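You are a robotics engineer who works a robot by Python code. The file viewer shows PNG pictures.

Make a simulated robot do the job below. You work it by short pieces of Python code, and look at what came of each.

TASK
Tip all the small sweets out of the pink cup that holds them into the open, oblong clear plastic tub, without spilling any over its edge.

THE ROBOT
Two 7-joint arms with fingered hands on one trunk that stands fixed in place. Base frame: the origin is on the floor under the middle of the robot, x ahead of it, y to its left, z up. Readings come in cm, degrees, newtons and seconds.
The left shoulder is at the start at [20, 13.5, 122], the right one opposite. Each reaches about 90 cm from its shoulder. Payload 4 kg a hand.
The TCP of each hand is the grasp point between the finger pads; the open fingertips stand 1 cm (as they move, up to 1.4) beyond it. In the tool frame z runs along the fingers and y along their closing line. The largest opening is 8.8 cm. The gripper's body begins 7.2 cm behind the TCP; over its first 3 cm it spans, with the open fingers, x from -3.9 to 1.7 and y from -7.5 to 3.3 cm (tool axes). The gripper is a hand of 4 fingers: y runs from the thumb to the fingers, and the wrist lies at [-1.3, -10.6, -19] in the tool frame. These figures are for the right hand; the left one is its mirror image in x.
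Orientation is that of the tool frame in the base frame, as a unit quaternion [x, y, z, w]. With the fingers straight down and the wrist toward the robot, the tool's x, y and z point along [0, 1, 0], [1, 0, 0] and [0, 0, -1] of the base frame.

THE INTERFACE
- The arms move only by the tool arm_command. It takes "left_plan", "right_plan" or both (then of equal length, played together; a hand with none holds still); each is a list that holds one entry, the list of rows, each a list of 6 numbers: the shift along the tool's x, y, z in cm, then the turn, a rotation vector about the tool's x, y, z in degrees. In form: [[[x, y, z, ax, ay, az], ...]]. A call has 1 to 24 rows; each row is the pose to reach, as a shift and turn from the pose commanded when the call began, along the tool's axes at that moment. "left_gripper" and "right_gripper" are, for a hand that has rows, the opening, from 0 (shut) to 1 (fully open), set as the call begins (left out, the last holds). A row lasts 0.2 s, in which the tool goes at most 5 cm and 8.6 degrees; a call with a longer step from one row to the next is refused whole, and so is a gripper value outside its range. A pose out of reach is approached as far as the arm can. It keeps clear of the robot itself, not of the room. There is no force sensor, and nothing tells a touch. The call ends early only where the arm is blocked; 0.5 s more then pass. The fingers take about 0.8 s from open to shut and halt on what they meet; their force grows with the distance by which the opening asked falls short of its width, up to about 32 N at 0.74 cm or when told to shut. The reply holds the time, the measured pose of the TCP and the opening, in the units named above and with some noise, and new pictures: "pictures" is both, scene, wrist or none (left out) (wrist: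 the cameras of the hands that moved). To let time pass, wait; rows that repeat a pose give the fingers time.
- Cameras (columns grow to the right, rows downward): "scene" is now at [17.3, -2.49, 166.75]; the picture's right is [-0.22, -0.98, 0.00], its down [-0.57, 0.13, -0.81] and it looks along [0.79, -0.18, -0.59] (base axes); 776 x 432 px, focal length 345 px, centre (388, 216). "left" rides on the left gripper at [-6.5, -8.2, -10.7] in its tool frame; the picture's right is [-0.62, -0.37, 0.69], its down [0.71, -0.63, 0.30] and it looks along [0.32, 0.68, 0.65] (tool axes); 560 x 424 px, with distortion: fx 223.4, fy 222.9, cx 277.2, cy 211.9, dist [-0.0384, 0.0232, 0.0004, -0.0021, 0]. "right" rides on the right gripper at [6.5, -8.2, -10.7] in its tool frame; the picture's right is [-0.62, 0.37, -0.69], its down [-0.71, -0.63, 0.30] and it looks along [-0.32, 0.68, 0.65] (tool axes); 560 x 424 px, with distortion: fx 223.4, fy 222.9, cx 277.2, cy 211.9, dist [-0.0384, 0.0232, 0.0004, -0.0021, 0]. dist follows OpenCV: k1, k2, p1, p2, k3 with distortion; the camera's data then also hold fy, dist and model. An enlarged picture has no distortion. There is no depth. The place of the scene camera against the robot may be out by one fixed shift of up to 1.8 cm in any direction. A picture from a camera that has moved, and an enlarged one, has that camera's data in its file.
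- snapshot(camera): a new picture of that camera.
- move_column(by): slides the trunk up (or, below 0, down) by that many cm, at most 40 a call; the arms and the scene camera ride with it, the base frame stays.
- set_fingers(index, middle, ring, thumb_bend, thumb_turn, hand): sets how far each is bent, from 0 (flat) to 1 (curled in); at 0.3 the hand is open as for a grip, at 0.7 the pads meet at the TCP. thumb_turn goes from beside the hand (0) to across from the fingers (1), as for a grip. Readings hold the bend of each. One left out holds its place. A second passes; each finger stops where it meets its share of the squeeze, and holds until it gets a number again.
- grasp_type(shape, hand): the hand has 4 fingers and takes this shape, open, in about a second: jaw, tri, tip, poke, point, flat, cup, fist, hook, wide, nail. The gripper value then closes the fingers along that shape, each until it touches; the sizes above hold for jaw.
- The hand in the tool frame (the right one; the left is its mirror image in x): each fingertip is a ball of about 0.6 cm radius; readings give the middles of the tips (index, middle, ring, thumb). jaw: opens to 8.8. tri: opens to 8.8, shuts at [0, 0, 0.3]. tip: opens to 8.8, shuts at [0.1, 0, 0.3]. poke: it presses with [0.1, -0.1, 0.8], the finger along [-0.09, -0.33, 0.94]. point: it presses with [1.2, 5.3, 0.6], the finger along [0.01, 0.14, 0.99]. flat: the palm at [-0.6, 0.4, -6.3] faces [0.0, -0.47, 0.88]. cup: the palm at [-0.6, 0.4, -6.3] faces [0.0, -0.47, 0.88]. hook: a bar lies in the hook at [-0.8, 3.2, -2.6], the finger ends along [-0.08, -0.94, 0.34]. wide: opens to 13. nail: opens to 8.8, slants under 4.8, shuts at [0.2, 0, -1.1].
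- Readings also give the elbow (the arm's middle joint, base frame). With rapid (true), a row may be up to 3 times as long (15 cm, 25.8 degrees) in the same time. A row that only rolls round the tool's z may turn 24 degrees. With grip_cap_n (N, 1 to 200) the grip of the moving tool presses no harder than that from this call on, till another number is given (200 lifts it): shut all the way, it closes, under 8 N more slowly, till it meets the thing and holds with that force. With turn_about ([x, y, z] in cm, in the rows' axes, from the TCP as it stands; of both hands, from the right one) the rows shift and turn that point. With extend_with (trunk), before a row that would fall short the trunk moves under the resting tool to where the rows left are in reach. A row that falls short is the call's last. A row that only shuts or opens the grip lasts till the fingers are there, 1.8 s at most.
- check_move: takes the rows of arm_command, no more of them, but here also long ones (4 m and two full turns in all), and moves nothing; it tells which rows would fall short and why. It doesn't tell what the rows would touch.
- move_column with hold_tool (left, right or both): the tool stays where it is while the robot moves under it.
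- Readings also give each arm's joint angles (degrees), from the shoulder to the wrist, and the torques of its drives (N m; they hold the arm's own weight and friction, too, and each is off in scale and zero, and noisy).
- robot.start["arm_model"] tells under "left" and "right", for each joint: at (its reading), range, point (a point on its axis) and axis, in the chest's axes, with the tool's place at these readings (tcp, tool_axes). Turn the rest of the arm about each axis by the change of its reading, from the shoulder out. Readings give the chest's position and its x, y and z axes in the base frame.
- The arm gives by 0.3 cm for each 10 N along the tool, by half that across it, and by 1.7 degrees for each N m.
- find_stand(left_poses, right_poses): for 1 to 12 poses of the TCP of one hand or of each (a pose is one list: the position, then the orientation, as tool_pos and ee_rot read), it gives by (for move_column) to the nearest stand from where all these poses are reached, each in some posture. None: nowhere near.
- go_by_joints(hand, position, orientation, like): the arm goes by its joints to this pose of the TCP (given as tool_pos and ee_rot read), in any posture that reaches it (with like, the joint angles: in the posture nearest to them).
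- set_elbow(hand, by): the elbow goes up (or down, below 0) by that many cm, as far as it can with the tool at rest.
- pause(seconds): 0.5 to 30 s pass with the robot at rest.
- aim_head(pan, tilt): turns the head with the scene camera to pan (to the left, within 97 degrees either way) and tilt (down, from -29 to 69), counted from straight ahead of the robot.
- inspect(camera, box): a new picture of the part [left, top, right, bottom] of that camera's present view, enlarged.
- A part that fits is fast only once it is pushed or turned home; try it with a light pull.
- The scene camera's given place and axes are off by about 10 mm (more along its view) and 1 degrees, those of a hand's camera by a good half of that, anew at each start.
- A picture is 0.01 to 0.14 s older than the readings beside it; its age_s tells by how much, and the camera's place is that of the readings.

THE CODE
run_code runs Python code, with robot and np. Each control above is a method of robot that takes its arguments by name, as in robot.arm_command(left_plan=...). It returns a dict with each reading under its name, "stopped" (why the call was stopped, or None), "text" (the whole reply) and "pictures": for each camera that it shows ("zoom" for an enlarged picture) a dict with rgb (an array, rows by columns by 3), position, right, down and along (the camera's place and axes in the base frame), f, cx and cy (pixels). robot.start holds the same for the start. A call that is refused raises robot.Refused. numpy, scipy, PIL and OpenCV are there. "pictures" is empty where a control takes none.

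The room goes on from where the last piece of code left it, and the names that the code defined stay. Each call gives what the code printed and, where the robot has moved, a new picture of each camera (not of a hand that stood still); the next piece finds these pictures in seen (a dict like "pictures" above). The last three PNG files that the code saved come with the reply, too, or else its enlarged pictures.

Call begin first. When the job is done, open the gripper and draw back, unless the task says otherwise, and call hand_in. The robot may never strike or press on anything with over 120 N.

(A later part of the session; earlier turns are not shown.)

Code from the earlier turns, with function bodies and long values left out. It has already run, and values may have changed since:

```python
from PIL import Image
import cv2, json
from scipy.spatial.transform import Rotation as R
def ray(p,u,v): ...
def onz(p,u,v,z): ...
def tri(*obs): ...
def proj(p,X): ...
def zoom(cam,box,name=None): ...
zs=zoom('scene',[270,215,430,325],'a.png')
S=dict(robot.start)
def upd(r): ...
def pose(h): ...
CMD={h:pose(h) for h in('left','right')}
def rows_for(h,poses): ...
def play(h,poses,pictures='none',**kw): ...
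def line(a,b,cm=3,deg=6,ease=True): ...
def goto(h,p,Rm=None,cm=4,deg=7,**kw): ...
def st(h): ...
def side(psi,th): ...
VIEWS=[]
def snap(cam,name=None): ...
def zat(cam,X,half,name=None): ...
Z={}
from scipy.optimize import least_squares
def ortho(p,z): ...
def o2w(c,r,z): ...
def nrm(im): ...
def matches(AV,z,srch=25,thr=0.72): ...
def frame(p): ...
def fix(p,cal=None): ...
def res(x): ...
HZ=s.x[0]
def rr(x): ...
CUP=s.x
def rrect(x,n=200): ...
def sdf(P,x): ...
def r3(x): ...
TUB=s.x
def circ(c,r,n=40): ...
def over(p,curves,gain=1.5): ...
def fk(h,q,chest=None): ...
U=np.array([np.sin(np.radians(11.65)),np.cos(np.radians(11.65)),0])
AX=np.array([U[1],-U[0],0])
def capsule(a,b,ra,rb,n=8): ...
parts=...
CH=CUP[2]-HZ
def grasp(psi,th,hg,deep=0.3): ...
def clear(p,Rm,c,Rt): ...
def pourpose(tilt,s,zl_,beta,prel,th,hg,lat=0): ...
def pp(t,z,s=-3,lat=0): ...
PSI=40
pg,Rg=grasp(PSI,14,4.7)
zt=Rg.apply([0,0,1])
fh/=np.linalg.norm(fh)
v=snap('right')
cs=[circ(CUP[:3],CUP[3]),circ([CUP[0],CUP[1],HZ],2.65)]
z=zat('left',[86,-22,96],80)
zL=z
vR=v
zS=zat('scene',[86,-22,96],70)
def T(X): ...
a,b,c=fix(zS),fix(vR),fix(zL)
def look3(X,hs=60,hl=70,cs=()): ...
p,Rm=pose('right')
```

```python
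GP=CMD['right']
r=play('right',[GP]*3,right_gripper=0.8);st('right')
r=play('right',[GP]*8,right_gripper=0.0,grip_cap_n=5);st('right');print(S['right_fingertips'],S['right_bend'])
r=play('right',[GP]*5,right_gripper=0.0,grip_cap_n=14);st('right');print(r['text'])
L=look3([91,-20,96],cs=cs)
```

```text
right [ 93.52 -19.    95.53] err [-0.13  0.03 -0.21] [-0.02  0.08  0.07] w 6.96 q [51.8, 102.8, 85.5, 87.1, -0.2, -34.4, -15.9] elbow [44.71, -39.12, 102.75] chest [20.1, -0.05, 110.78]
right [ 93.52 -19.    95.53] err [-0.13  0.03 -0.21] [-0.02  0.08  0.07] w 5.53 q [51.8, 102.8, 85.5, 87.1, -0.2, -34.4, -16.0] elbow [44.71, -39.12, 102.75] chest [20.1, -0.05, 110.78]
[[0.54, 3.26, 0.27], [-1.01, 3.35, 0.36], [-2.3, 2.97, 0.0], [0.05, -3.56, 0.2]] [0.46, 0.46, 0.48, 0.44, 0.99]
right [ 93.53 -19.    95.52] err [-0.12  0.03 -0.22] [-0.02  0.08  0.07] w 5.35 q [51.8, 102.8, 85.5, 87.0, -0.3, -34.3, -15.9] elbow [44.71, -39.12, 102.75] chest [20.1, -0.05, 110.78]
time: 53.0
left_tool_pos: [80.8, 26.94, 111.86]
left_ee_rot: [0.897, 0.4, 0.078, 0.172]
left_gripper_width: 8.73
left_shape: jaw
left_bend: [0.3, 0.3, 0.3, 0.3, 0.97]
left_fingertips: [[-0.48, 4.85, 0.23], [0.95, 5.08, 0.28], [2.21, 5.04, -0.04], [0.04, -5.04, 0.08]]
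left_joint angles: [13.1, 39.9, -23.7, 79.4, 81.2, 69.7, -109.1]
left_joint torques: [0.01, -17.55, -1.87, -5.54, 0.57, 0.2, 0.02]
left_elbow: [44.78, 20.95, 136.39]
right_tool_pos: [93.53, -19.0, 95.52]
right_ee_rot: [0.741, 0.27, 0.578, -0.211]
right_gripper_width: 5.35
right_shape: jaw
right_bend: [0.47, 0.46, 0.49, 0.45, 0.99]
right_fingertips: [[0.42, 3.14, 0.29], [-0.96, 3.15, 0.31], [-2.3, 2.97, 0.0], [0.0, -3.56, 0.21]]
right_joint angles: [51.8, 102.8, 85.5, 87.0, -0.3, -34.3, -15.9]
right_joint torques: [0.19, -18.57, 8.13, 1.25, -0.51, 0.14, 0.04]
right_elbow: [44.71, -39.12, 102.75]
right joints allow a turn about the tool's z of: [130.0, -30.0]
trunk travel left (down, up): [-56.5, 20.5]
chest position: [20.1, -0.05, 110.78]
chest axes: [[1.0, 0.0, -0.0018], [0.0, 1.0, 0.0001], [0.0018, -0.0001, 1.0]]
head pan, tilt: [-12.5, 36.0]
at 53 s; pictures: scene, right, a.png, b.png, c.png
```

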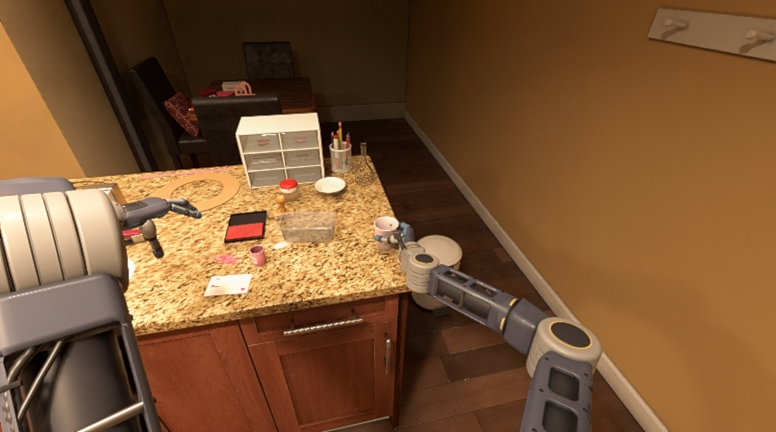

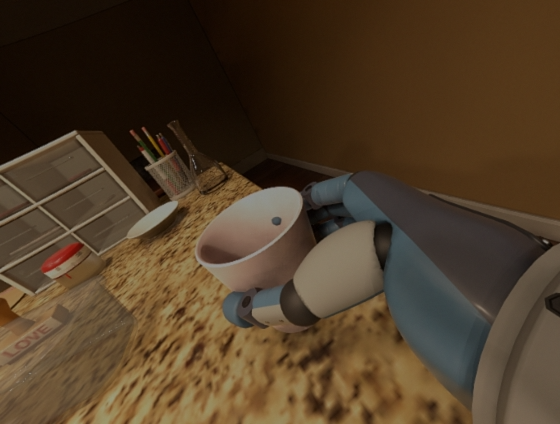

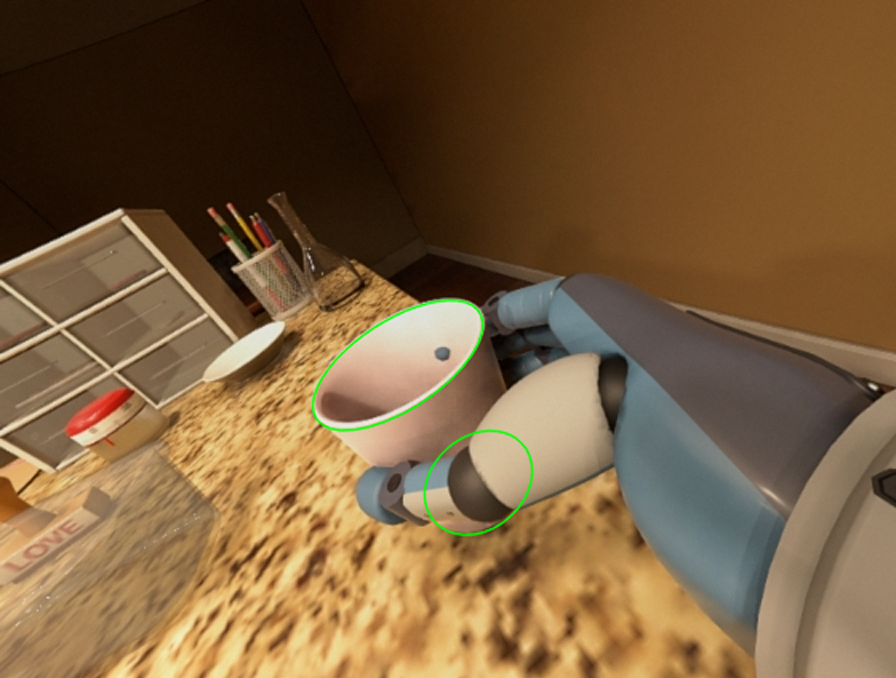

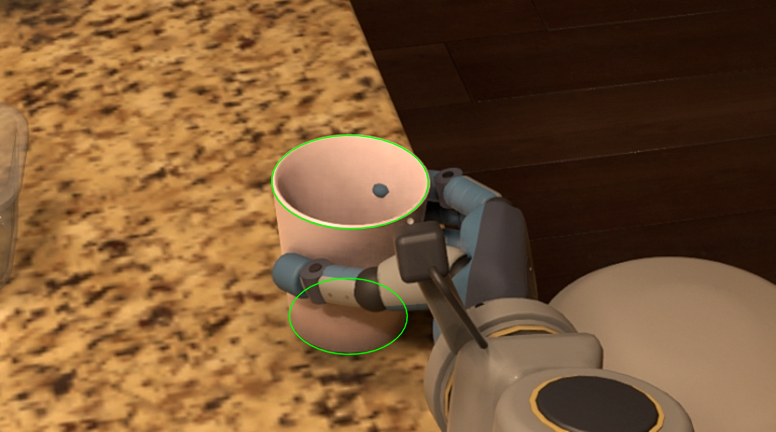

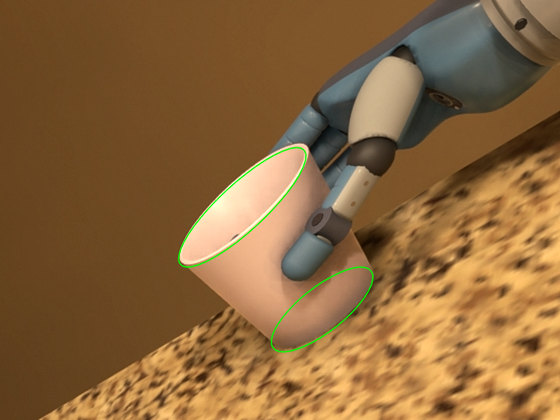

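```python
p0,R0=pose('right');G0=(p0.copy(),R0)
cupT=(R0.inv().apply(CUP[:3]-p0),R0.inv())   # cup rim centre and axes in the tool frame
def cupcurves(ps=None):
    p,Rm=pose('right') if ps is None else ps
    c=p+Rm.apply(cupT[0]);Rc=Rm*cupT[1]
    return [c+Rc.apply(circ([0,0,0],CUP[3])),c+Rc.apply(circ([0,0,-CH],2.65))]
goto('right',GP[0]+[0,0,3],cm=0.8)
goto('right',GP[0]+[0,1,10],cm=1.5)
print(S['right_fingertips'])
L=look3(pose('right')[0],cs=cupcurves())
```

```text
right [ 93.66 -18.97  98.63] err [ 0.01  0.06 -0.11] [-0.02  0.08  0.07] w 5.12 q [51.9, 98.5, 85.4, 88.6, 4.0, -35.4, -16.0] elbow [44.93, -39.52, 105.33] chest [20.1, -0.05, 110.78]
right [ 93.59 -17.88 105.44] err [-0.06  0.15 -0.3 ] [-0.02  0.08  0.07] w 5.12 q [51.3, 89.9, 86.6, 91.0, 13.9, -38.0, -17.5] elbow [45.37, -39.57, 111.15] chest [20.25, 0.18, 111.14]
[[0.47, 3.03, 0.35], [-0.83, 3.1, 0.31], [-2.3, 2.97, 0.0], [-0.03, -3.37, 0.27]]
at 57 s; pictures: scene, right, a.png, b.png, c.png
```

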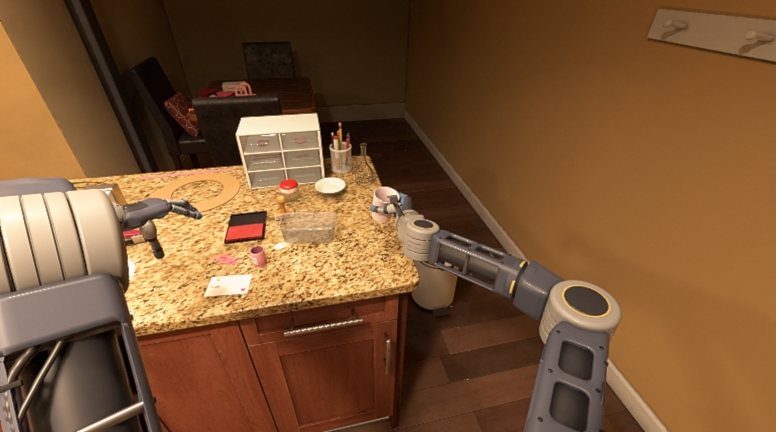

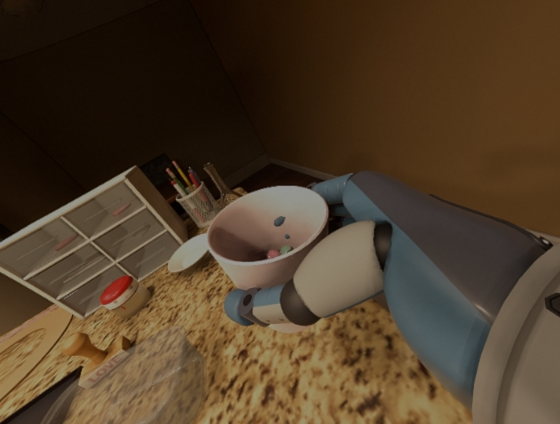

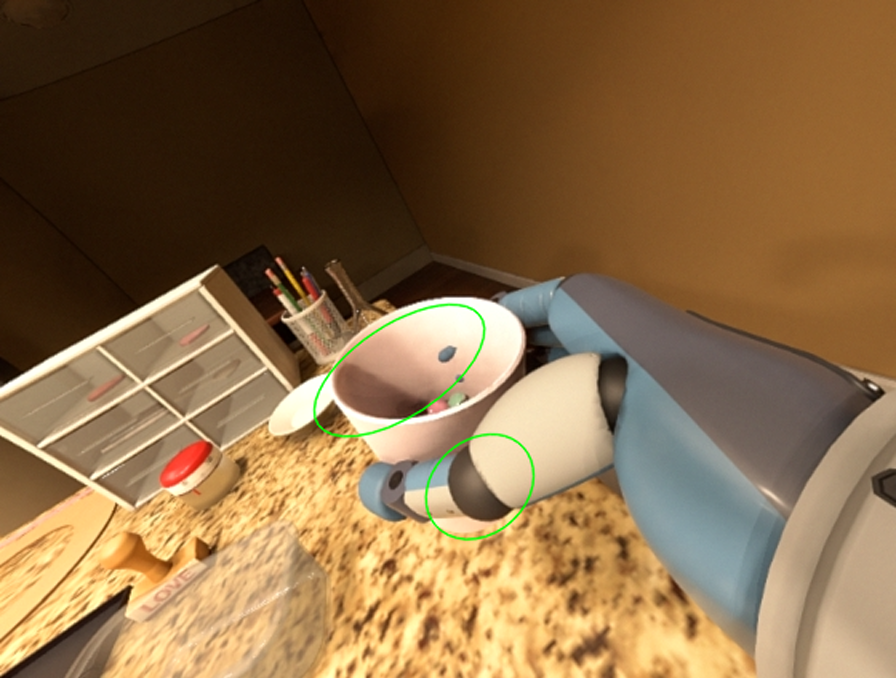

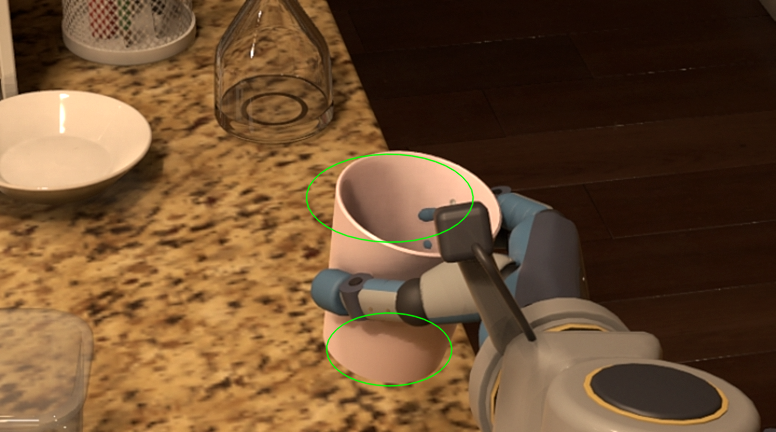

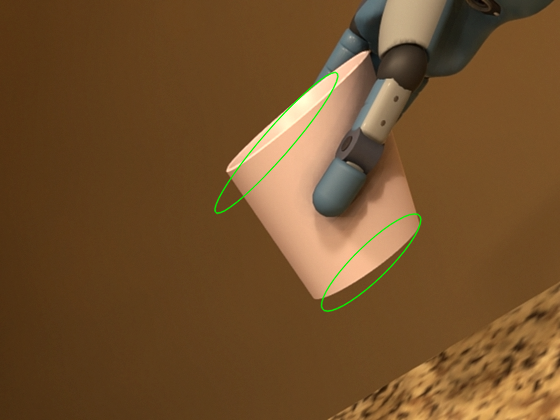

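```python
def cupcurves(ps=None,cT=None):
    p,Rm=pose('right') if ps is None else ps
    cT=cupT if cT is None else cT
    c=p+Rm.apply(cT[0]);Rc=Rm*cT[1]
    return [c+Rc.apply(circ([0,0,0],CUP[3],200)),c+Rc.apply(circ([0,0,-CH],2.62,200))]
def fitcup(obs,ps):
    def mk(x): return (cupT[0]+x[:3],cupT[1]*R.from_rotvec([x[3],x[4],0],degrees=True))
    def f(x):
        C=cupcurves(ps,mk(x));e=[]
        for p,k,L_ in obs:
            q=fix(p);uv=proj(q,C[k]);a=uv[:-1];d=uv[1:]-a
            sc=np.linalg.norm(C[k].mean(0)-q['position'])/q['f']
            for w in np.array(L_,float):
                t=np.clip(((w-a)*d).sum(1)/(d*d).sum(1),0,1);e.append(np.linalg.norm(a+d*t[:,None]-w,axis=1).min()*sc)
        return np.array(e)
    s=least_squares(f,np.zeros(5)+.01,diff_step=None,x_scale=[1,1,1,10,10]);print('res',s.fun.max(),s.fun.mean())
    return mk(s.x)
ps=pose('right')
cupT=fitcup([(L[1],0,[(336,185),(350,160),(385,151),(430,158),(470,180),(498,210),(430,256),(390,250),(355,225)]),
(L[0],0,np.array([(329,378),(345,347),(390,315),(450,298),(500,305),(525,335),(520,370),(440,418),(400,424),(350,410)])/1.6),
(L[2],0,[(227,172),(368,51)]),(L[2],1,[(316,298),(420,220),(380,272)]),(L[1],1,[(390,387),(330,355),(440,365)])],ps)
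print(cupT[0],'axis in tool',cupT[1].apply([0,0,1]),'axis base',(ps[1]*cupT[1]).apply([0,0,1]))
upd(robot.pause(seconds=3))
L=look3(pose('right')[0],cs=cupcurves());print(S['right_fingertips'],S['right_gripper_width'])
```

```text
res 0.336877331092942 0.08239666880420896
[ 2.59  0.17 -2.23] axis in tool [ 0.9   0.06 -0.43] axis base [-0.11 -0.17  0.98]
[[0.47, 3.03, 0.35], [-0.92, 3.14, 0.35], [-2.3, 2.97, 0.0], [0.06, -3.31, 0.33]] 5.12
at 60 s; pictures: scene, a.png, b.png, c.png
```

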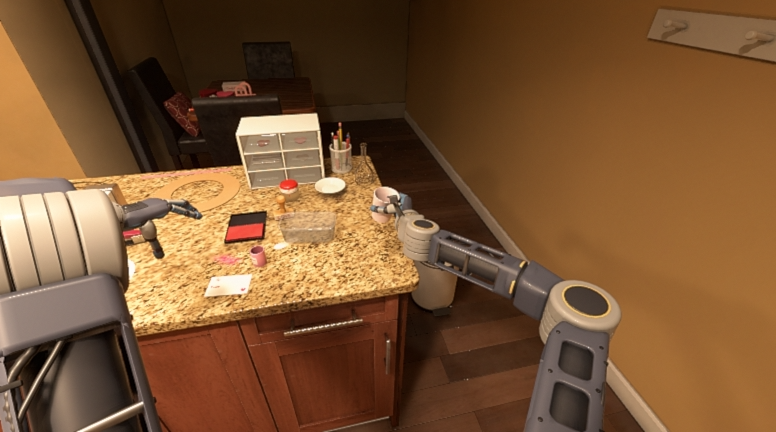

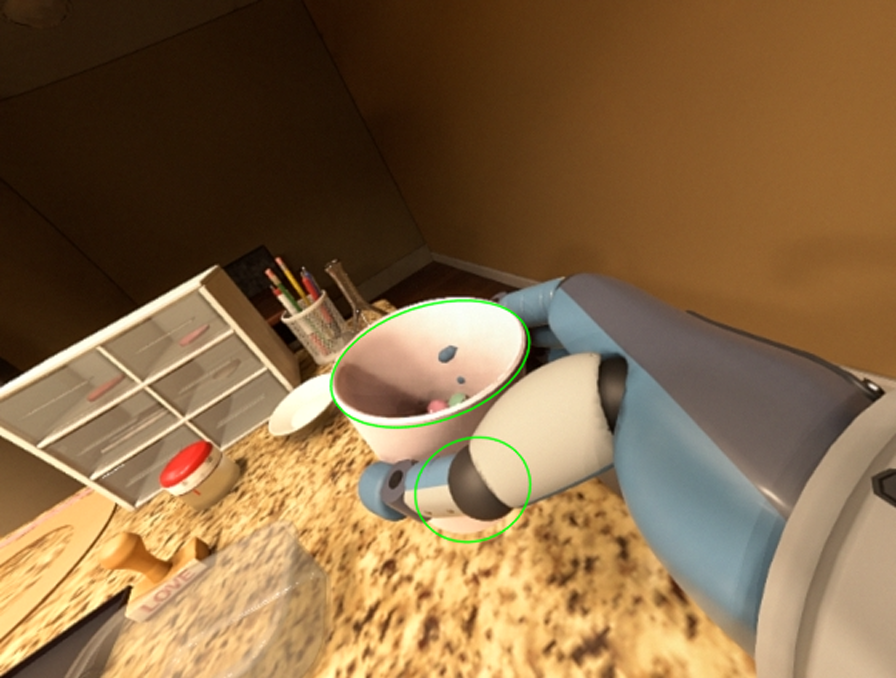

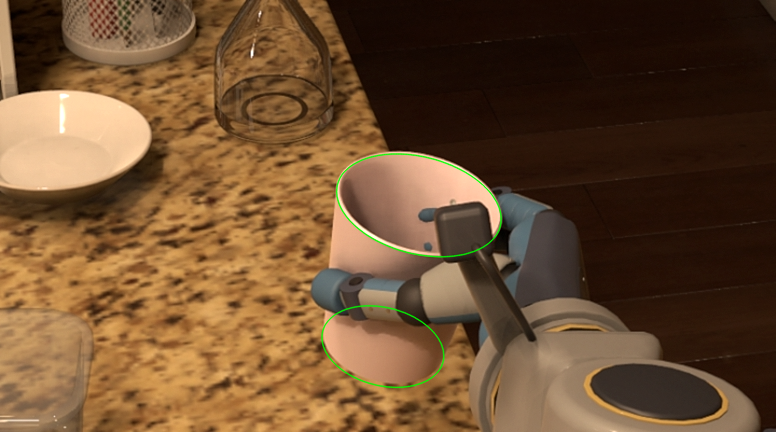

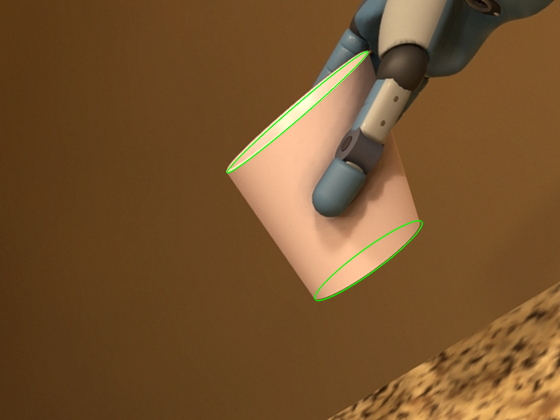

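```python
parts['thumb']=np.vstack([capsule([0,-3.75,0.1],[0.2,-3.9,-1.9],1.0,1.05),capsule([0.2,-3.9,-1.9],[0.5,-3.6,-4.7],1.0,1.15),capsule([0.5,-3.6,-4.7],[1.8,-3.8,-8.8],1.3,1.6)])
parts['cam']=capsule([6.5,-8.2,-10.7],[6.8,-8.9,-11.4],1.9,1.9,2)
parts['wrist']=np.vstack([capsule([-1.3,-5,-11.5],[-1.3,-10.6,-19],4,4.5),capsule([-1.3,-10.6,-19],[-1.3,-10.6,-19],6.3,6.3,1)])
def pourpose(tilt,s,zl_,beta,prel,lat=0,cT=None):
    cT=cupT if cT is None else cT
    zc=cT[1].inv().apply([0,0,1]);yaw0=np.degrees(np.arctan2(zc[1],zc[0]))
    b=np.radians(beta);ax=np.array([np.cos(b),np.sin(b),0]);u=np.array([-np.sin(b),np.cos(b),0])
    Rt=R.from_rotvec(-ax*np.radians(tilt))
    Rc=Rt*R.from_euler('z',beta+prel-yaw0,degrees=True)
    lip=np.array([TUB[0],TUB[1],zl_])+U*s+AX*lat
    c=lip-Rt.apply(u*CUP[3]);Rm=Rc*cT[1].inv()
    return c-Rm.apply(cT[0]),Rm,c,Rt
for beta,prel in((0,46),(2,52),(-3,48)):
    print(beta,prel)
    for tilt in(0,30,50,60,70,80,90,100,110,120,130,140):
        for zl_ in np.arange(106,94,-.25):
            P=pourpose(tilt,-3.3,zl_,beta,prel);o=clear(*P)
            if min(o.values())<0.7:break
        w=P[0]+P[1].apply([-1.3,-10.6,-19])
        print(' ',tilt,zl_,min(o,key=o.get),'tcp',P[0],'wrist',w,round(np.linalg.norm(w-[20.2,-13.5,111]),1),'cam',P[0]+P[1].apply([6.5,-8.2,-10.7]))
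sc=fix(VIEWS[2]);print('glitter',onz(fix(Z['tub3']),135,470-420+25,HZ), tri((fix(zs),55,252),(fix(Z['tub3']),161,22)))
```

```text
0 46
  0 105.25 cup tcp [101.78  -3.77 101.95] wrist [ 81.71  -9.45 108.26] 61.7 cam [ 90.63  -2.92 111.89]
  30 104.0 cup tcp [101.78  -5.05 102.5 ] wrist [ 81.71  -6.83 110.8 ] 61.9 cam [ 90.63   0.65 110.69]
  50 101.0 cup tcp [101.78  -5.32 100.96] wrist [ 81.71  -4.15 109.37] 62.2 cam [ 90.63   2.84 106.7 ]
  60 100.25 thumb tcp [101.78  -5.27 100.95] wrist [ 81.71  -2.65 109.03] 62.5 cam [ 90.63   3.77 105.19]
  70 99.75 thumb tcp [101.78  -5.08 101.17] wrist [ 81.71  -1.1  108.67] 62.8 cam [ 90.63   4.55 103.78]
  80 99.25 thumb tcp [101.78  -4.77 101.35] wrist [ 81.71   0.45 108.04] 63.1 cam [ 90.63   5.16 102.24]
  90 98.5 thumb tcp [101.78  -4.35 101.21] wrist [ 81.71   1.95 106.9 ] 63.6 cam [ 90.63   5.59 100.37]
  100 98.0 thumb tcp [101.78  -3.83 101.25] wrist [ 81.71   3.36 105.75] 64.0 cam [90.63  5.81 98.68]
  110 97.25 thumb tcp [101.78  -3.22 100.93] wrist [ 81.71   4.64 104.12] 64.5 cam [90.63  5.83 96.73]
  120 96.5 thumb tcp [101.78  -2.55 100.5 ] wrist [ 81.71   5.75 102.27] 65.0 cam [90.63  5.63 94.79]
  130 96.75 cam tcp [101.78  -1.84 100.95] wrist [ 81.71   6.65 101.25] 65.5 cam [90.63  5.24 93.91]
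  140 97.75 cam tcp [101.78  -1.1  102.02] wrist [ 81.71   7.31 100.85] 65.7 cam [90.63  4.65 93.86]
2 52
  0 105.25 cup tcp [101.8   -3.68 101.95] wrist [ 82.72 -12.11 108.26] 62.6 cam [ 90.64  -4.4  111.89]
  30 104.0 cup tcp [101.85  -4.98 102.47] wrist [ 82.62  -9.21 111.8 ] 62.6 cam [ 90.51  -0.68 111.24]
  50 101.25 cup tcp [101.86  -5.26 101.16] wrist [ 82.51  -6.09 111.15] 62.7 cam [ 90.43   1.75 107.8 ]
  60 100.0 thumb tcp [101.86  -5.21 100.65] wrist [ 82.44  -4.31 110.51] 62.9 cam [ 90.39   2.84 105.9 ]
  70 99.5 thumb tcp [101.85  -5.04 100.86] wrist [ 82.38  -2.44 110.3 ] 63.2 cam [ 90.35   3.8  104.57]
  80 99.0 thumb tcp [101.84  -4.74 101.04] wrist [ 82.31  -0.56 109.77] 63.5 cam [ 90.33   4.6  103.08]
  90 98.25 thumb tcp [101.83  -4.33 100.9 ] wrist [ 82.25   1.29 108.65] 63.8 cam [ 90.3    5.22 101.22]
  100 97.75 thumb tcp [101.81  -3.82 100.93] wrist [ 82.19   3.05 107.47] 64.3 cam [90.29  5.63 99.53]
  110 97.0 thumb tcp [101.79  -3.23 100.62] wrist [ 82.13   4.67 105.75] 64.8 cam [90.28  5.83 97.52]
  120 96.25 thumb tcp [101.77  -2.56 100.19] wrist [ 82.08   6.09 103.76] 65.3 cam [90.28  5.81 95.5 ]
  130 95.75 cam tcp [101.74  -1.86  99.9 ] wrist [ 82.04   7.27 101.79] 65.9 cam [90.29  5.57 93.76]
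  140 97.0 cam tcp [101.71  -1.12 101.23] wrist [ 82.01   8.19 101.39] 66.2 cam [90.31  5.12 93.82]
-3 48
  0 105.25 cup tcp [101.62  -3.77 101.95] wrist [ 81.45  -9.11 108.26] 61.5 cam [ 90.48  -2.73 111.89]
  30 104.0 cup tcp [101.55  -5.06 102.49] wrist [ 81.59  -6.39 111.14] 61.8 cam [ 90.67   0.88 110.87]
  50 101.0 cup tcp [101.54  -5.34 100.94] wrist [ 81.74  -3.57 109.88] 62.3 cam [ 90.79   3.15 106.98]
  60 100.0 thumb tcp [101.54  -5.28 100.68] wrist [ 81.82  -1.98 109.36] 62.7 cam [ 90.84   4.13 105.26]
  70 99.75 thumb tcp [101.55  -5.1  101.15] wrist [ 81.91  -0.33 109.31] 63.1 cam [ 90.88   4.97 104.12]
  80 99.0 thumb tcp [101.57  -4.8  101.08] wrist [ 82.     1.34 108.46] 63.6 cam [ 90.92   5.65 102.35]
  90 98.5 thumb tcp [101.59  -4.38 101.19] wrist [ 82.08   2.95 107.58] 64.1 cam [ 90.95   6.13 100.73]
  100 97.75 thumb tcp [101.61  -3.86 100.97] wrist [ 82.16   4.48 106.17] 64.7 cam [90.96  6.42 98.8 ]
  110 97.25 thumb tcp [101.65  -3.26 100.91] wrist [ 82.23   5.87 104.75] 65.3 cam [90.96  6.5  97.08]
  120 96.5 thumb tcp [101.68  -2.59 100.48] wrist [ 82.3    7.08 102.86] 65.9 cam [90.96  6.36 95.11]
  130 96.25 cam tcp [101.72  -1.88 100.43] wrist [ 82.35   8.08 101.27] 66.5 cam [90.94  6.02 93.69]
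  140 97.5 cam tcp [101.76  -1.14 101.76] wrist [ 82.39   8.82 101.03] 66.8 cam [90.91  5.47 93.85]
glitter [93.61 14.44 90.89] (array([93.28, 15.73, 95.01]), [0.18, 0.18])
at 60 s; pictures: none, as the robot has not moved
```

```python
def leftlook(cam,target,camside):
    a=np.array(target,float)-cam;a/=np.linalg.norm(a)
    x=-np.array(camside,float);x-=a*(x@a);x/=np.linalg.norm(x)
    at=np.array([0,.602,.798]);xt=np.array([1.,0,0])
    Rm=R.from_matrix(np.c_[x,a,np.cross(x,a)]@np.c_[xt,at,np.cross(xt,at)].T)
    return np.array(cam)-Rm.apply([-6.5,-8.2,-10.7]),Rm
pl,Rl=leftlook(np.array([90,31,120.]),[102,1,98],[0.8,0.3,0.55])
w=pl+Rl.apply([1.3,-10.6,-19]);print(pl,w,np.linalg.norm(w-[20.2,13.5,111]))
path=line(CMD['left'],(pl,Rl),4,7)
print(len(path),min((p+Rm.apply(np.vstack(list(parts.values()))*[-1,1,1]))[:,2].min() for p,Rm in path))
t=robot.check_move(left_plan=[rows_for('left',path[::3]+path[-1:])])['text'];print(t)
if 'every row is in reach' in t: goto('left',pl,Rl)
PAR=dict(beta=-1,prel=52)
def pp(t,z,s=-3.4,lat=0.3): return pourpose(t,s,z,lat=lat,**PAR)[:2]
goto('right',*pp(0,107),cm=2,deg=3)
ZT=lambda t: float(np.interp(t,[0,30,50,60,70,80,90,100,110,120,130,140],[107,104.6,101.9,100.7,99.9,99.3,98.7,98.2,97.9,97.9,98.3,99.2]))
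TILT=0
def tilt_to(t1,step=2.0,dz=0,**kw):
    global TILT
    n=max(1,int(np.ceil(abs(t1-TILT)/step)))
    r=play('right',[pp(t,ZT(t)+dz,**kw) for t in np.linspace(TILT,t1,n+1)[1:]]);TILT=t1;st('right');return r
tilt_to(40,2.5)
L=look3([101,-2,99],hs=60,hl=85,cs=cupcurves()+[rrect(TUB)]);print(S['right_fingertips'])
```

```text
[ 88.21  20.22 109.77] [ 81.18  38.56 119.22] 66.4441485336491
30 104.44853350633048
every row is in reach
left fingertips at the last pose, as now bent (base frame): [[90.5, 20.3, 105.4], [89.3, 20.1, 104.7], [88.0, 20.3, 104.2], [86.2, 19.9, 114.3]]
left [ 88.21  20.05 109.61] err [-0.   -0.17 -0.16] [0.07 0.06 0.06] w 8.73 q [14.3, 65.3, -25.0, 40.4, 77.9, 90.0, 46.4] elbow [52.62, 23.45, 122.79] chest [20.28, -0.11, 110.77]
right [102.12  -3.79 103.57] err [ 0.18  0.08 -0.13] [-0.1  -0.21 -0.23] w 4.94 q [25.0, 81.3, 71.8, 61.4, 35.4, -21.7, -32.2] elbow [53.72, -25.66, 115.39] chest [20.29, 0.01, 110.82]
right [101.95  -5.31 102.07] err [ 0.04  0.06 -0.36] [-0.05 -0.27 -0.24] w 5.02 q [15.0, 70.0, 50.2, 59.8, 47.6, -31.2, -56.9] elbow [54.23, -19.57, 121.07] chest [20.17, 0.09, 110.88]
[[0.5, 3.05, 0.34], [-0.93, 3.09, 0.26], [-2.26, 3.0, 0.09], [0.0, -3.42, 0.28]]
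at 74 s; pictures: scene, right, left, a.png, b.png, c.png
```

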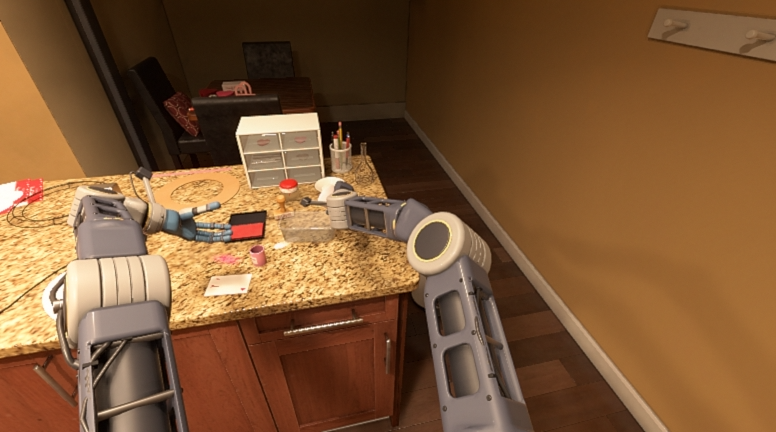

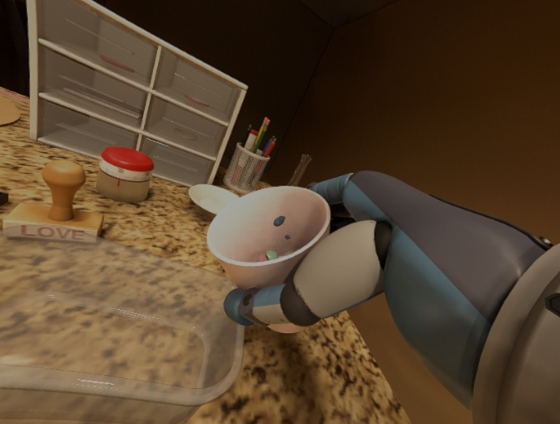

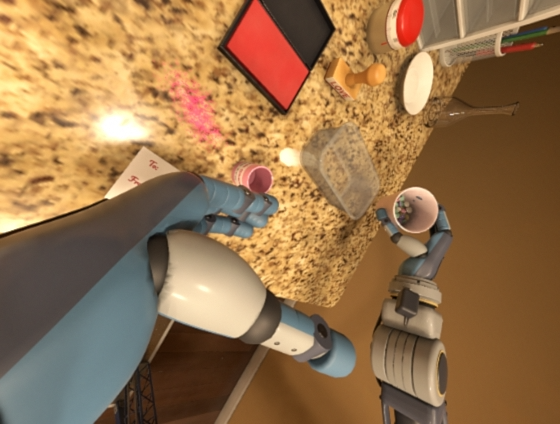

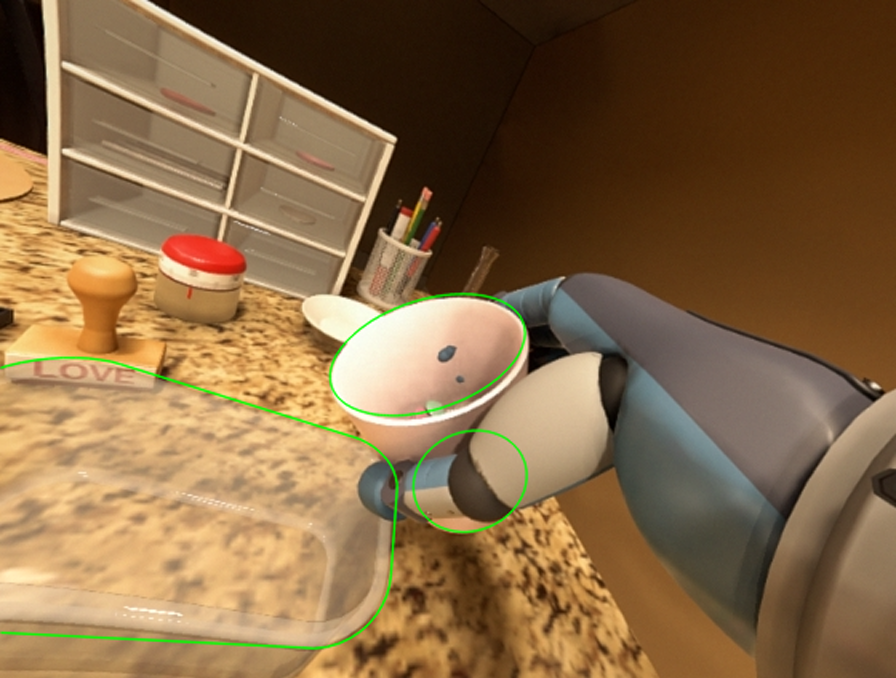

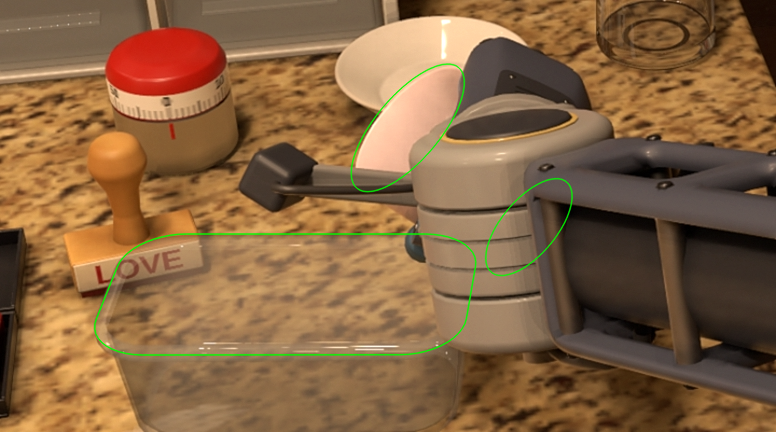

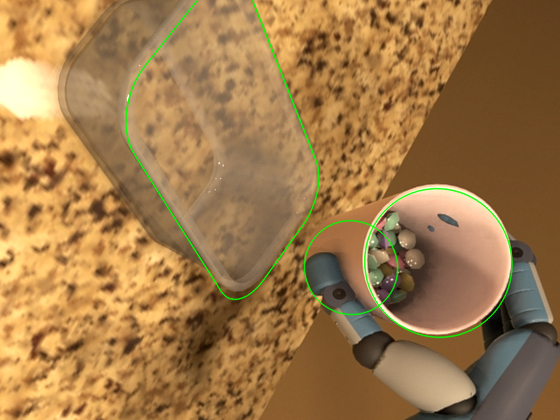

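```python
def actual():
    p,Rm=pose('right');c=p+Rm.apply(cupT[0]);Rc=Rm*cupT[1]
    rimc=cupcurves()[0];lip=rimc[rimc[:,2].argmin()];d=lip-TUB[:3]
    print('tilt',round(np.degrees(np.arccos(Rc.apply([0,0,1])[2])),1),'lip s,lat,h',np.array([d@U,d@AX,d[2]]),{k:round(float(v),1) for k,v in clear(p,Rm,c,Rc).items()})
tilt_to(56,1.6,dz=.1);actual()
tilt_to(68,1.0,dz=.1);actual()
L=look3([101,0,97],hs=60,hl=85,cs=cupcurves()[:1]+[rrect(TUB)]);print(S['right_fingertips'])
```

```text
right [101.89  -5.37 101.35] err [-0.02  0.07 -0.28] [-0.2   0.03 -0.15] w 5.02 q [10.4, 69.7, 45.4, 57.8, 48.9, -36.8, -68.6] elbow [54.73, -17.52, 121.18] chest [20.23, 0.07, 111.06]
tilt 56.2 lip s,lat,h [-3.33  0.32  4.09] {'thumb': 1.3, 'body': 7.7, 'wrist': 8.3, 'cam': 10.0, 'fing': 5.4, 'cup': 1.1}
right [101.93  -5.15 101.23] err [ 0.01  0.12 -0.15] [-0.26  0.1  -0.01] w 5.02 q [6.2, 69.6, 40.8, 56.0, 49.4, -40.6, -76.1] elbow [54.93, -14.81, 121.21] chest [20.23, 0.08, 111.06]
tilt 68.3 lip s,lat,h [-3.27  0.34  3.1 ] {'thumb': 0.9, 'body': 7.1, 'wrist': 7.9, 'cam': 8.7, 'fing': 5.3, 'cup': 1.4}
[[0.5, 3.05, 0.34], [-0.93, 3.09, 0.26], [-2.26, 3.0, 0.09], [0.0, -3.42, 0.28]]
at 79 s; pictures: scene, right, a.png, b.png, c.png
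```

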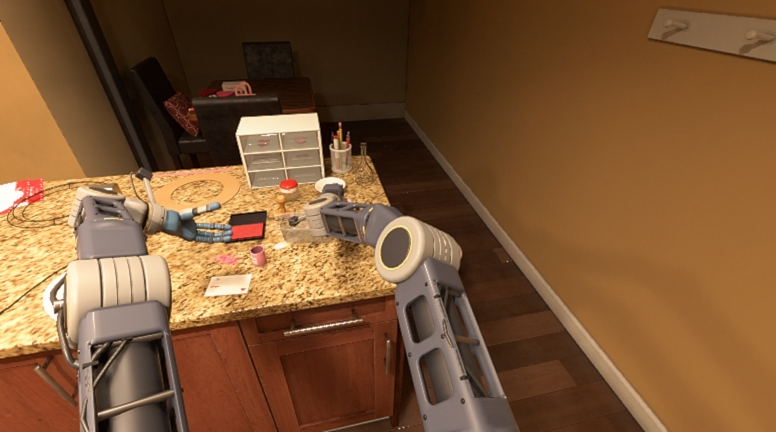

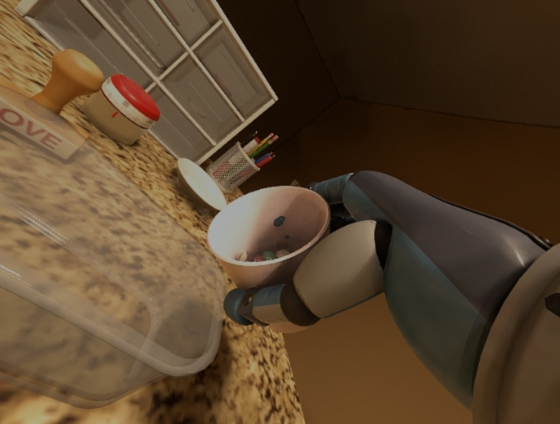

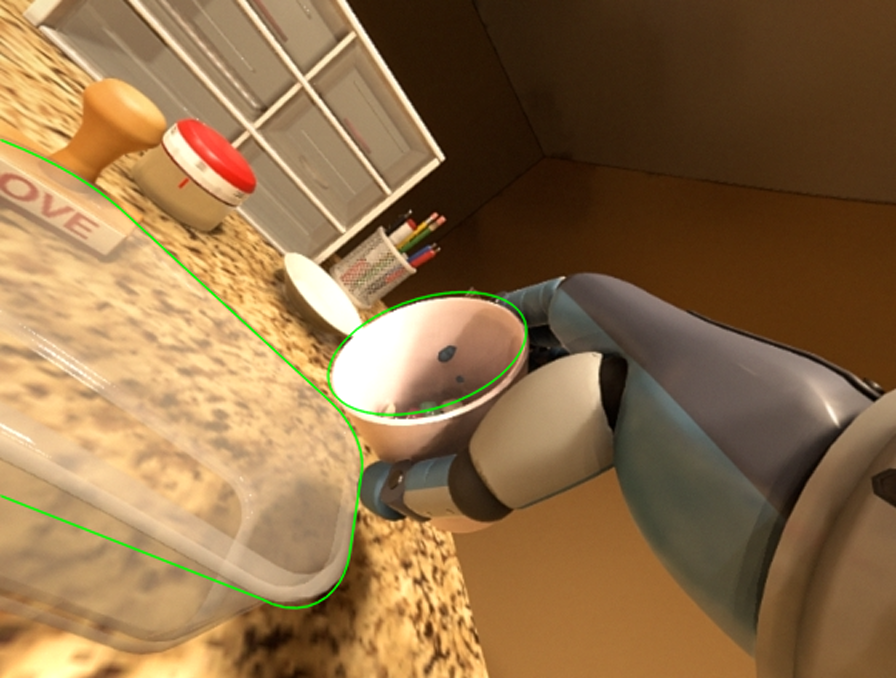

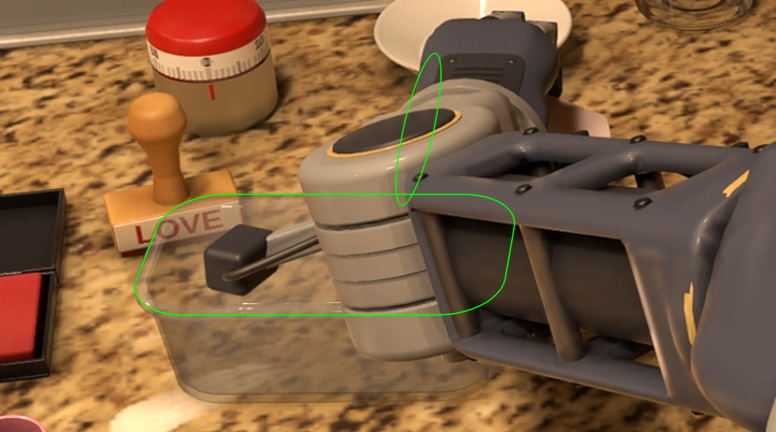

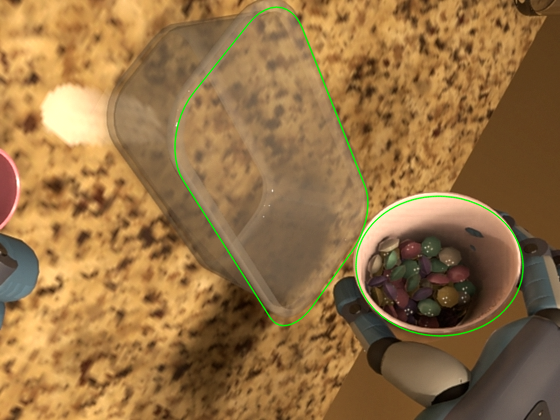

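```python
def pp(t,z,s=-2.8,lat=0.3): return pourpose(t,s,z,lat=lat,**PAR)[:2]
goto('right',*pp(68,ZT(68)+.1),cm=0.2)
tilt_to(84,0.67,dz=0);actual()
L=look3([101,0,96],hs=60,hl=85,cs=[]);print(S['right_fingertips'])
```

```text
right [102.11  -4.64 101.12] err [ 0.07  0.04 -0.26] [-0.26  0.1  -0.01] w 5.02 q [5.5, 69.9, 40.7, 55.3, 49.9, -40.8, -76.5] elbow [55.09, -14.68, 120.74] chest [20.23, 0.08, 111.06]
right [101.96  -4.19 101.15] err [-0.08  0.   -0.2 ] [-0.21 -0.17  0.12] w 5.02 q [0.0, 71.0, 34.8, 51.8, 49.5, -45.6, -86.5] elbow [55.23, -11.38, 119.47] chest [20.23, 0.08, 111.06]
tilt 84.2 lip s,lat,h [-2.84  0.16  1.95] {'thumb': 0.9, 'body': 6.2, 'wrist': 7.3, 'cam': 6.9, 'fing': 5.1, 'cup': 1.6}
[[0.5, 3.05, 0.34], [-0.93, 2.99, 0.31], [-2.36, 2.99, -0.01], [0.0, -3.42, 0.28]]
at 86 s; pictures: scene, right, a.png, b.png, c.png
```

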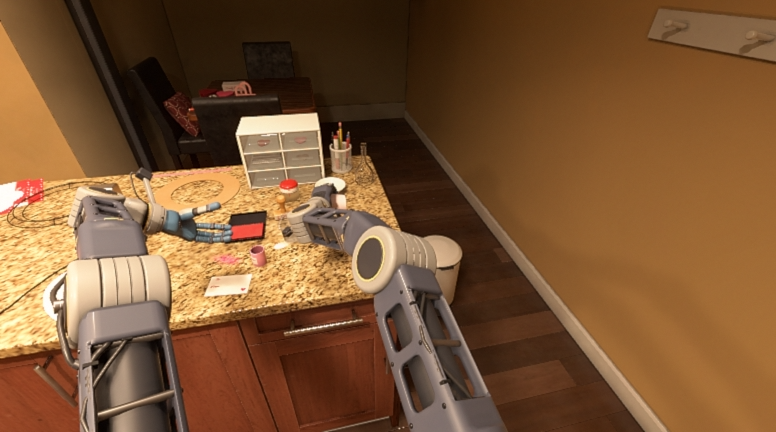

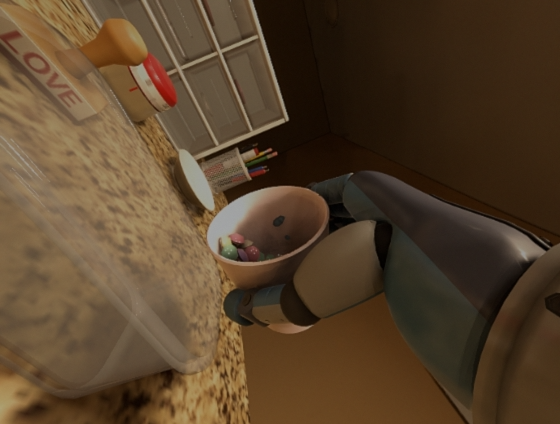

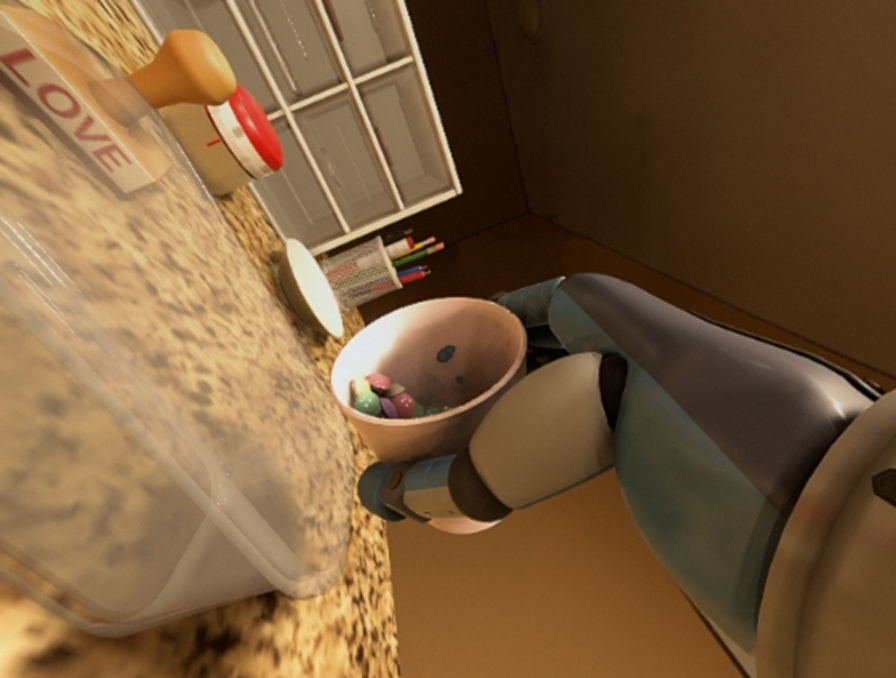

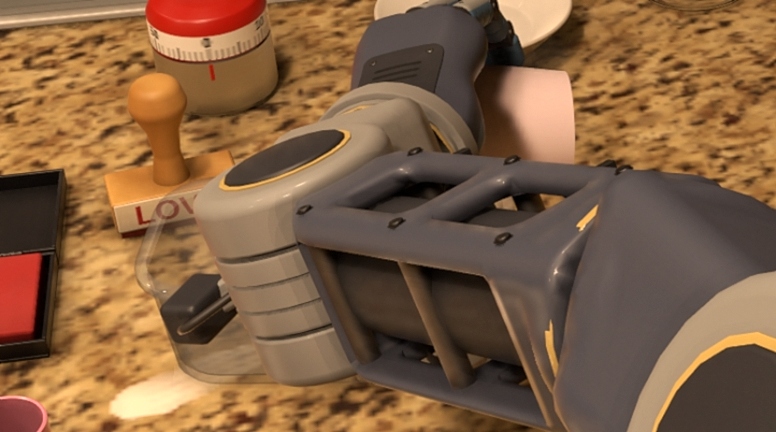

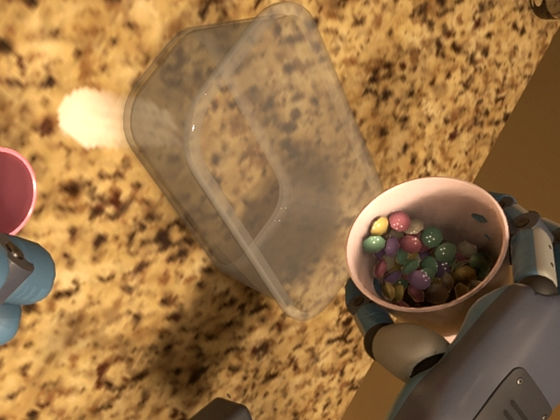

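```python
tilt_to(98,0.6,dz=0);actual()
L=look3([101,0,96],hs=60,hl=85,cs=[]);print(S['right_fingertips'])
```

```text
right [102.18  -3.49 101.13] err [ 0.12  0.04 -0.25] [-0.19  0.05 -0.09] w 5.02 q [-4.7, 73.0, 30.1, 47.7, 49.5, -49.4, -96.2] elbow [55.05, -8.8, 118.56] chest [20.23, 0.08, 111.06]
tilt 98.2 lip s,lat,h [-2.73  0.46  1.14] {'thumb': 1.0, 'body': 5.2, 'wrist': 6.7, 'cam': 5.6, 'fing': 5.0, 'cup': 2.0}
[[0.5, 3.05, 0.34], [-0.93, 2.99, 0.31], [-2.36, 2.99, -0.01], [0.0, -3.42, 0.28]]
at 92 s; pictures: scene, right, a.png, b.png, c.png
```

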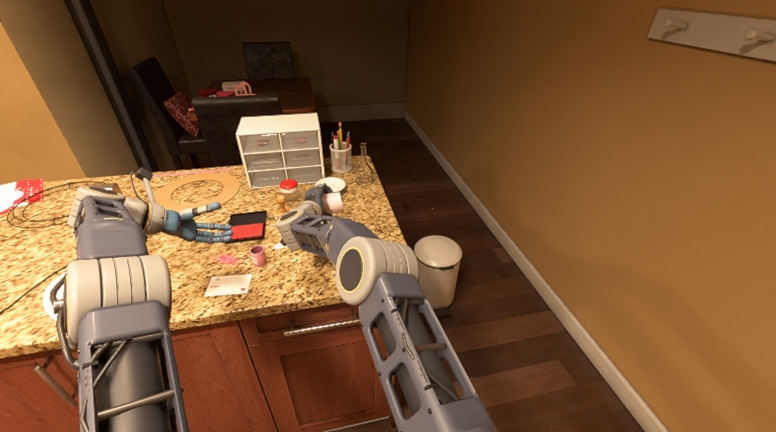

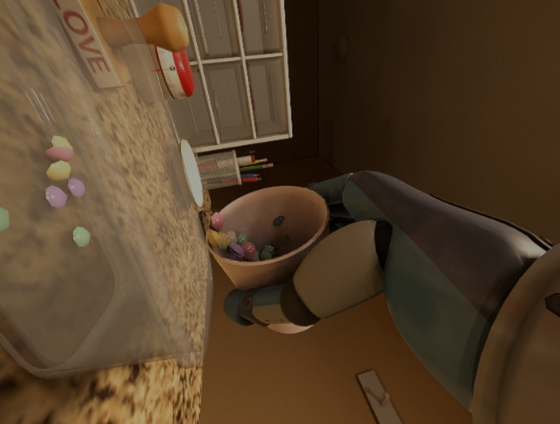

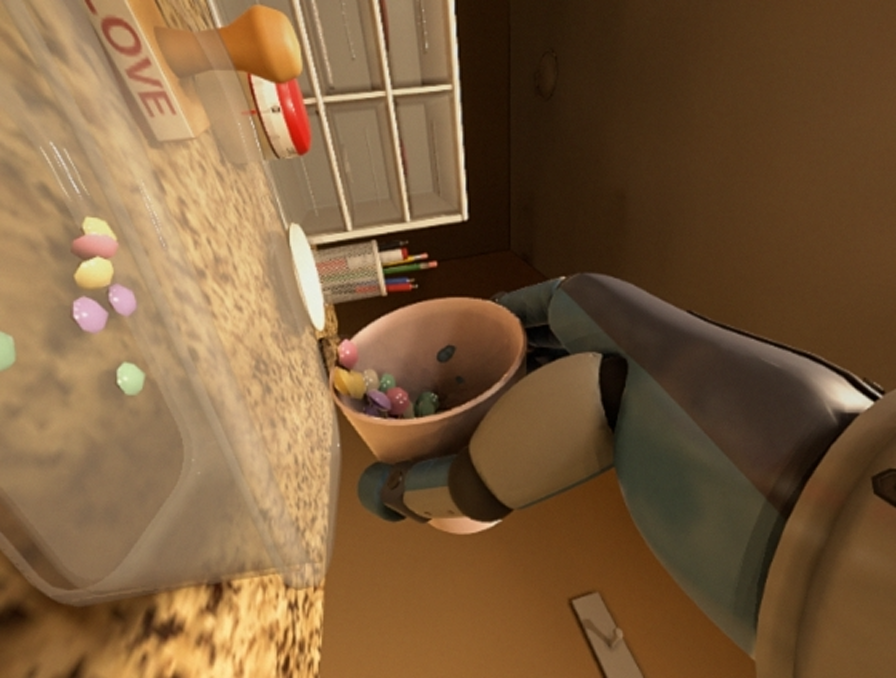

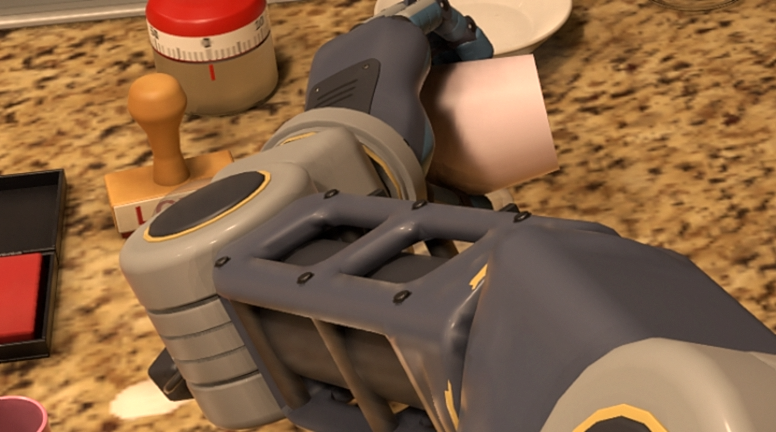

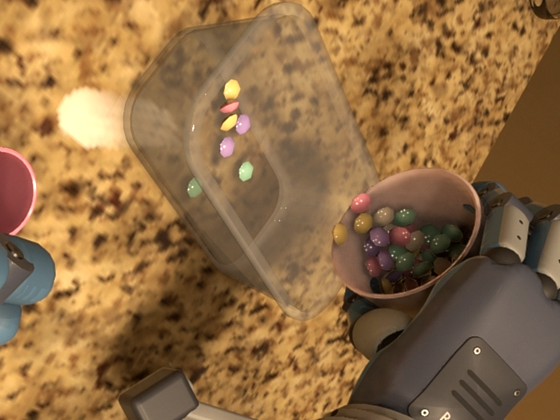

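```python
ZT=lambda t: float(np.interp(t,[0,30,50,60,70,80,90,100,110,120,130,140],[107,104.6,101.9,100.7,99.9,99.3,98.7,98.1,97.6,97.5,98.0,99.0]))
tilt_to(105,0.4);actual()
tilt_to(112,0.4);actual()
L=look3([101,0,96],hs=60,hl=85,cs=[]);print(S['right_fingertips'])
```

```text
right [102.12  -3.11 101.04] err [ 0.06  0.02 -0.22] [ 0.17  0.02 -0.17] w 5.02 q [-7.0, 74.5, 27.8, 45.3, 49.1, -50.9, -100.8] elbow [55.26, -7.48, 117.76] chest [20.23, 0.09, 111.06]
tilt 104.8 lip s,lat,h [-2.74  0.4   0.74] {'thumb': 1.1, 'body': 4.8, 'wrist': 6.4, 'cam': 5.2, 'fing': 4.8, 'cup': 2.1}
right [102.14  -2.55 101.08] err [ 0.07  0.15 -0.19] [-0.18  0.18 -0.31] w 5.02 q [-9.2, 76.2, 25.6, 42.5, 48.8, -52.2, -106.2] elbow [55.28, -6.17, 116.16] chest [20.23, 0.09, 111.06]
tilt 112.2 lip s,lat,h [-2.64  0.39  0.49] {'thumb': 1.4, 'body': 4.4, 'wrist': 6.1, 'cam': 4.6, 'fing': 4.6, 'cup': 1.9}
[[0.5, 3.05, 0.34], [-0.93, 2.99, 0.31], [-2.36, 2.99, -0.01], [0.0, -3.42, 0.28]]
at 101 s; pictures: scene, right, a.png, b.png, c.png
```

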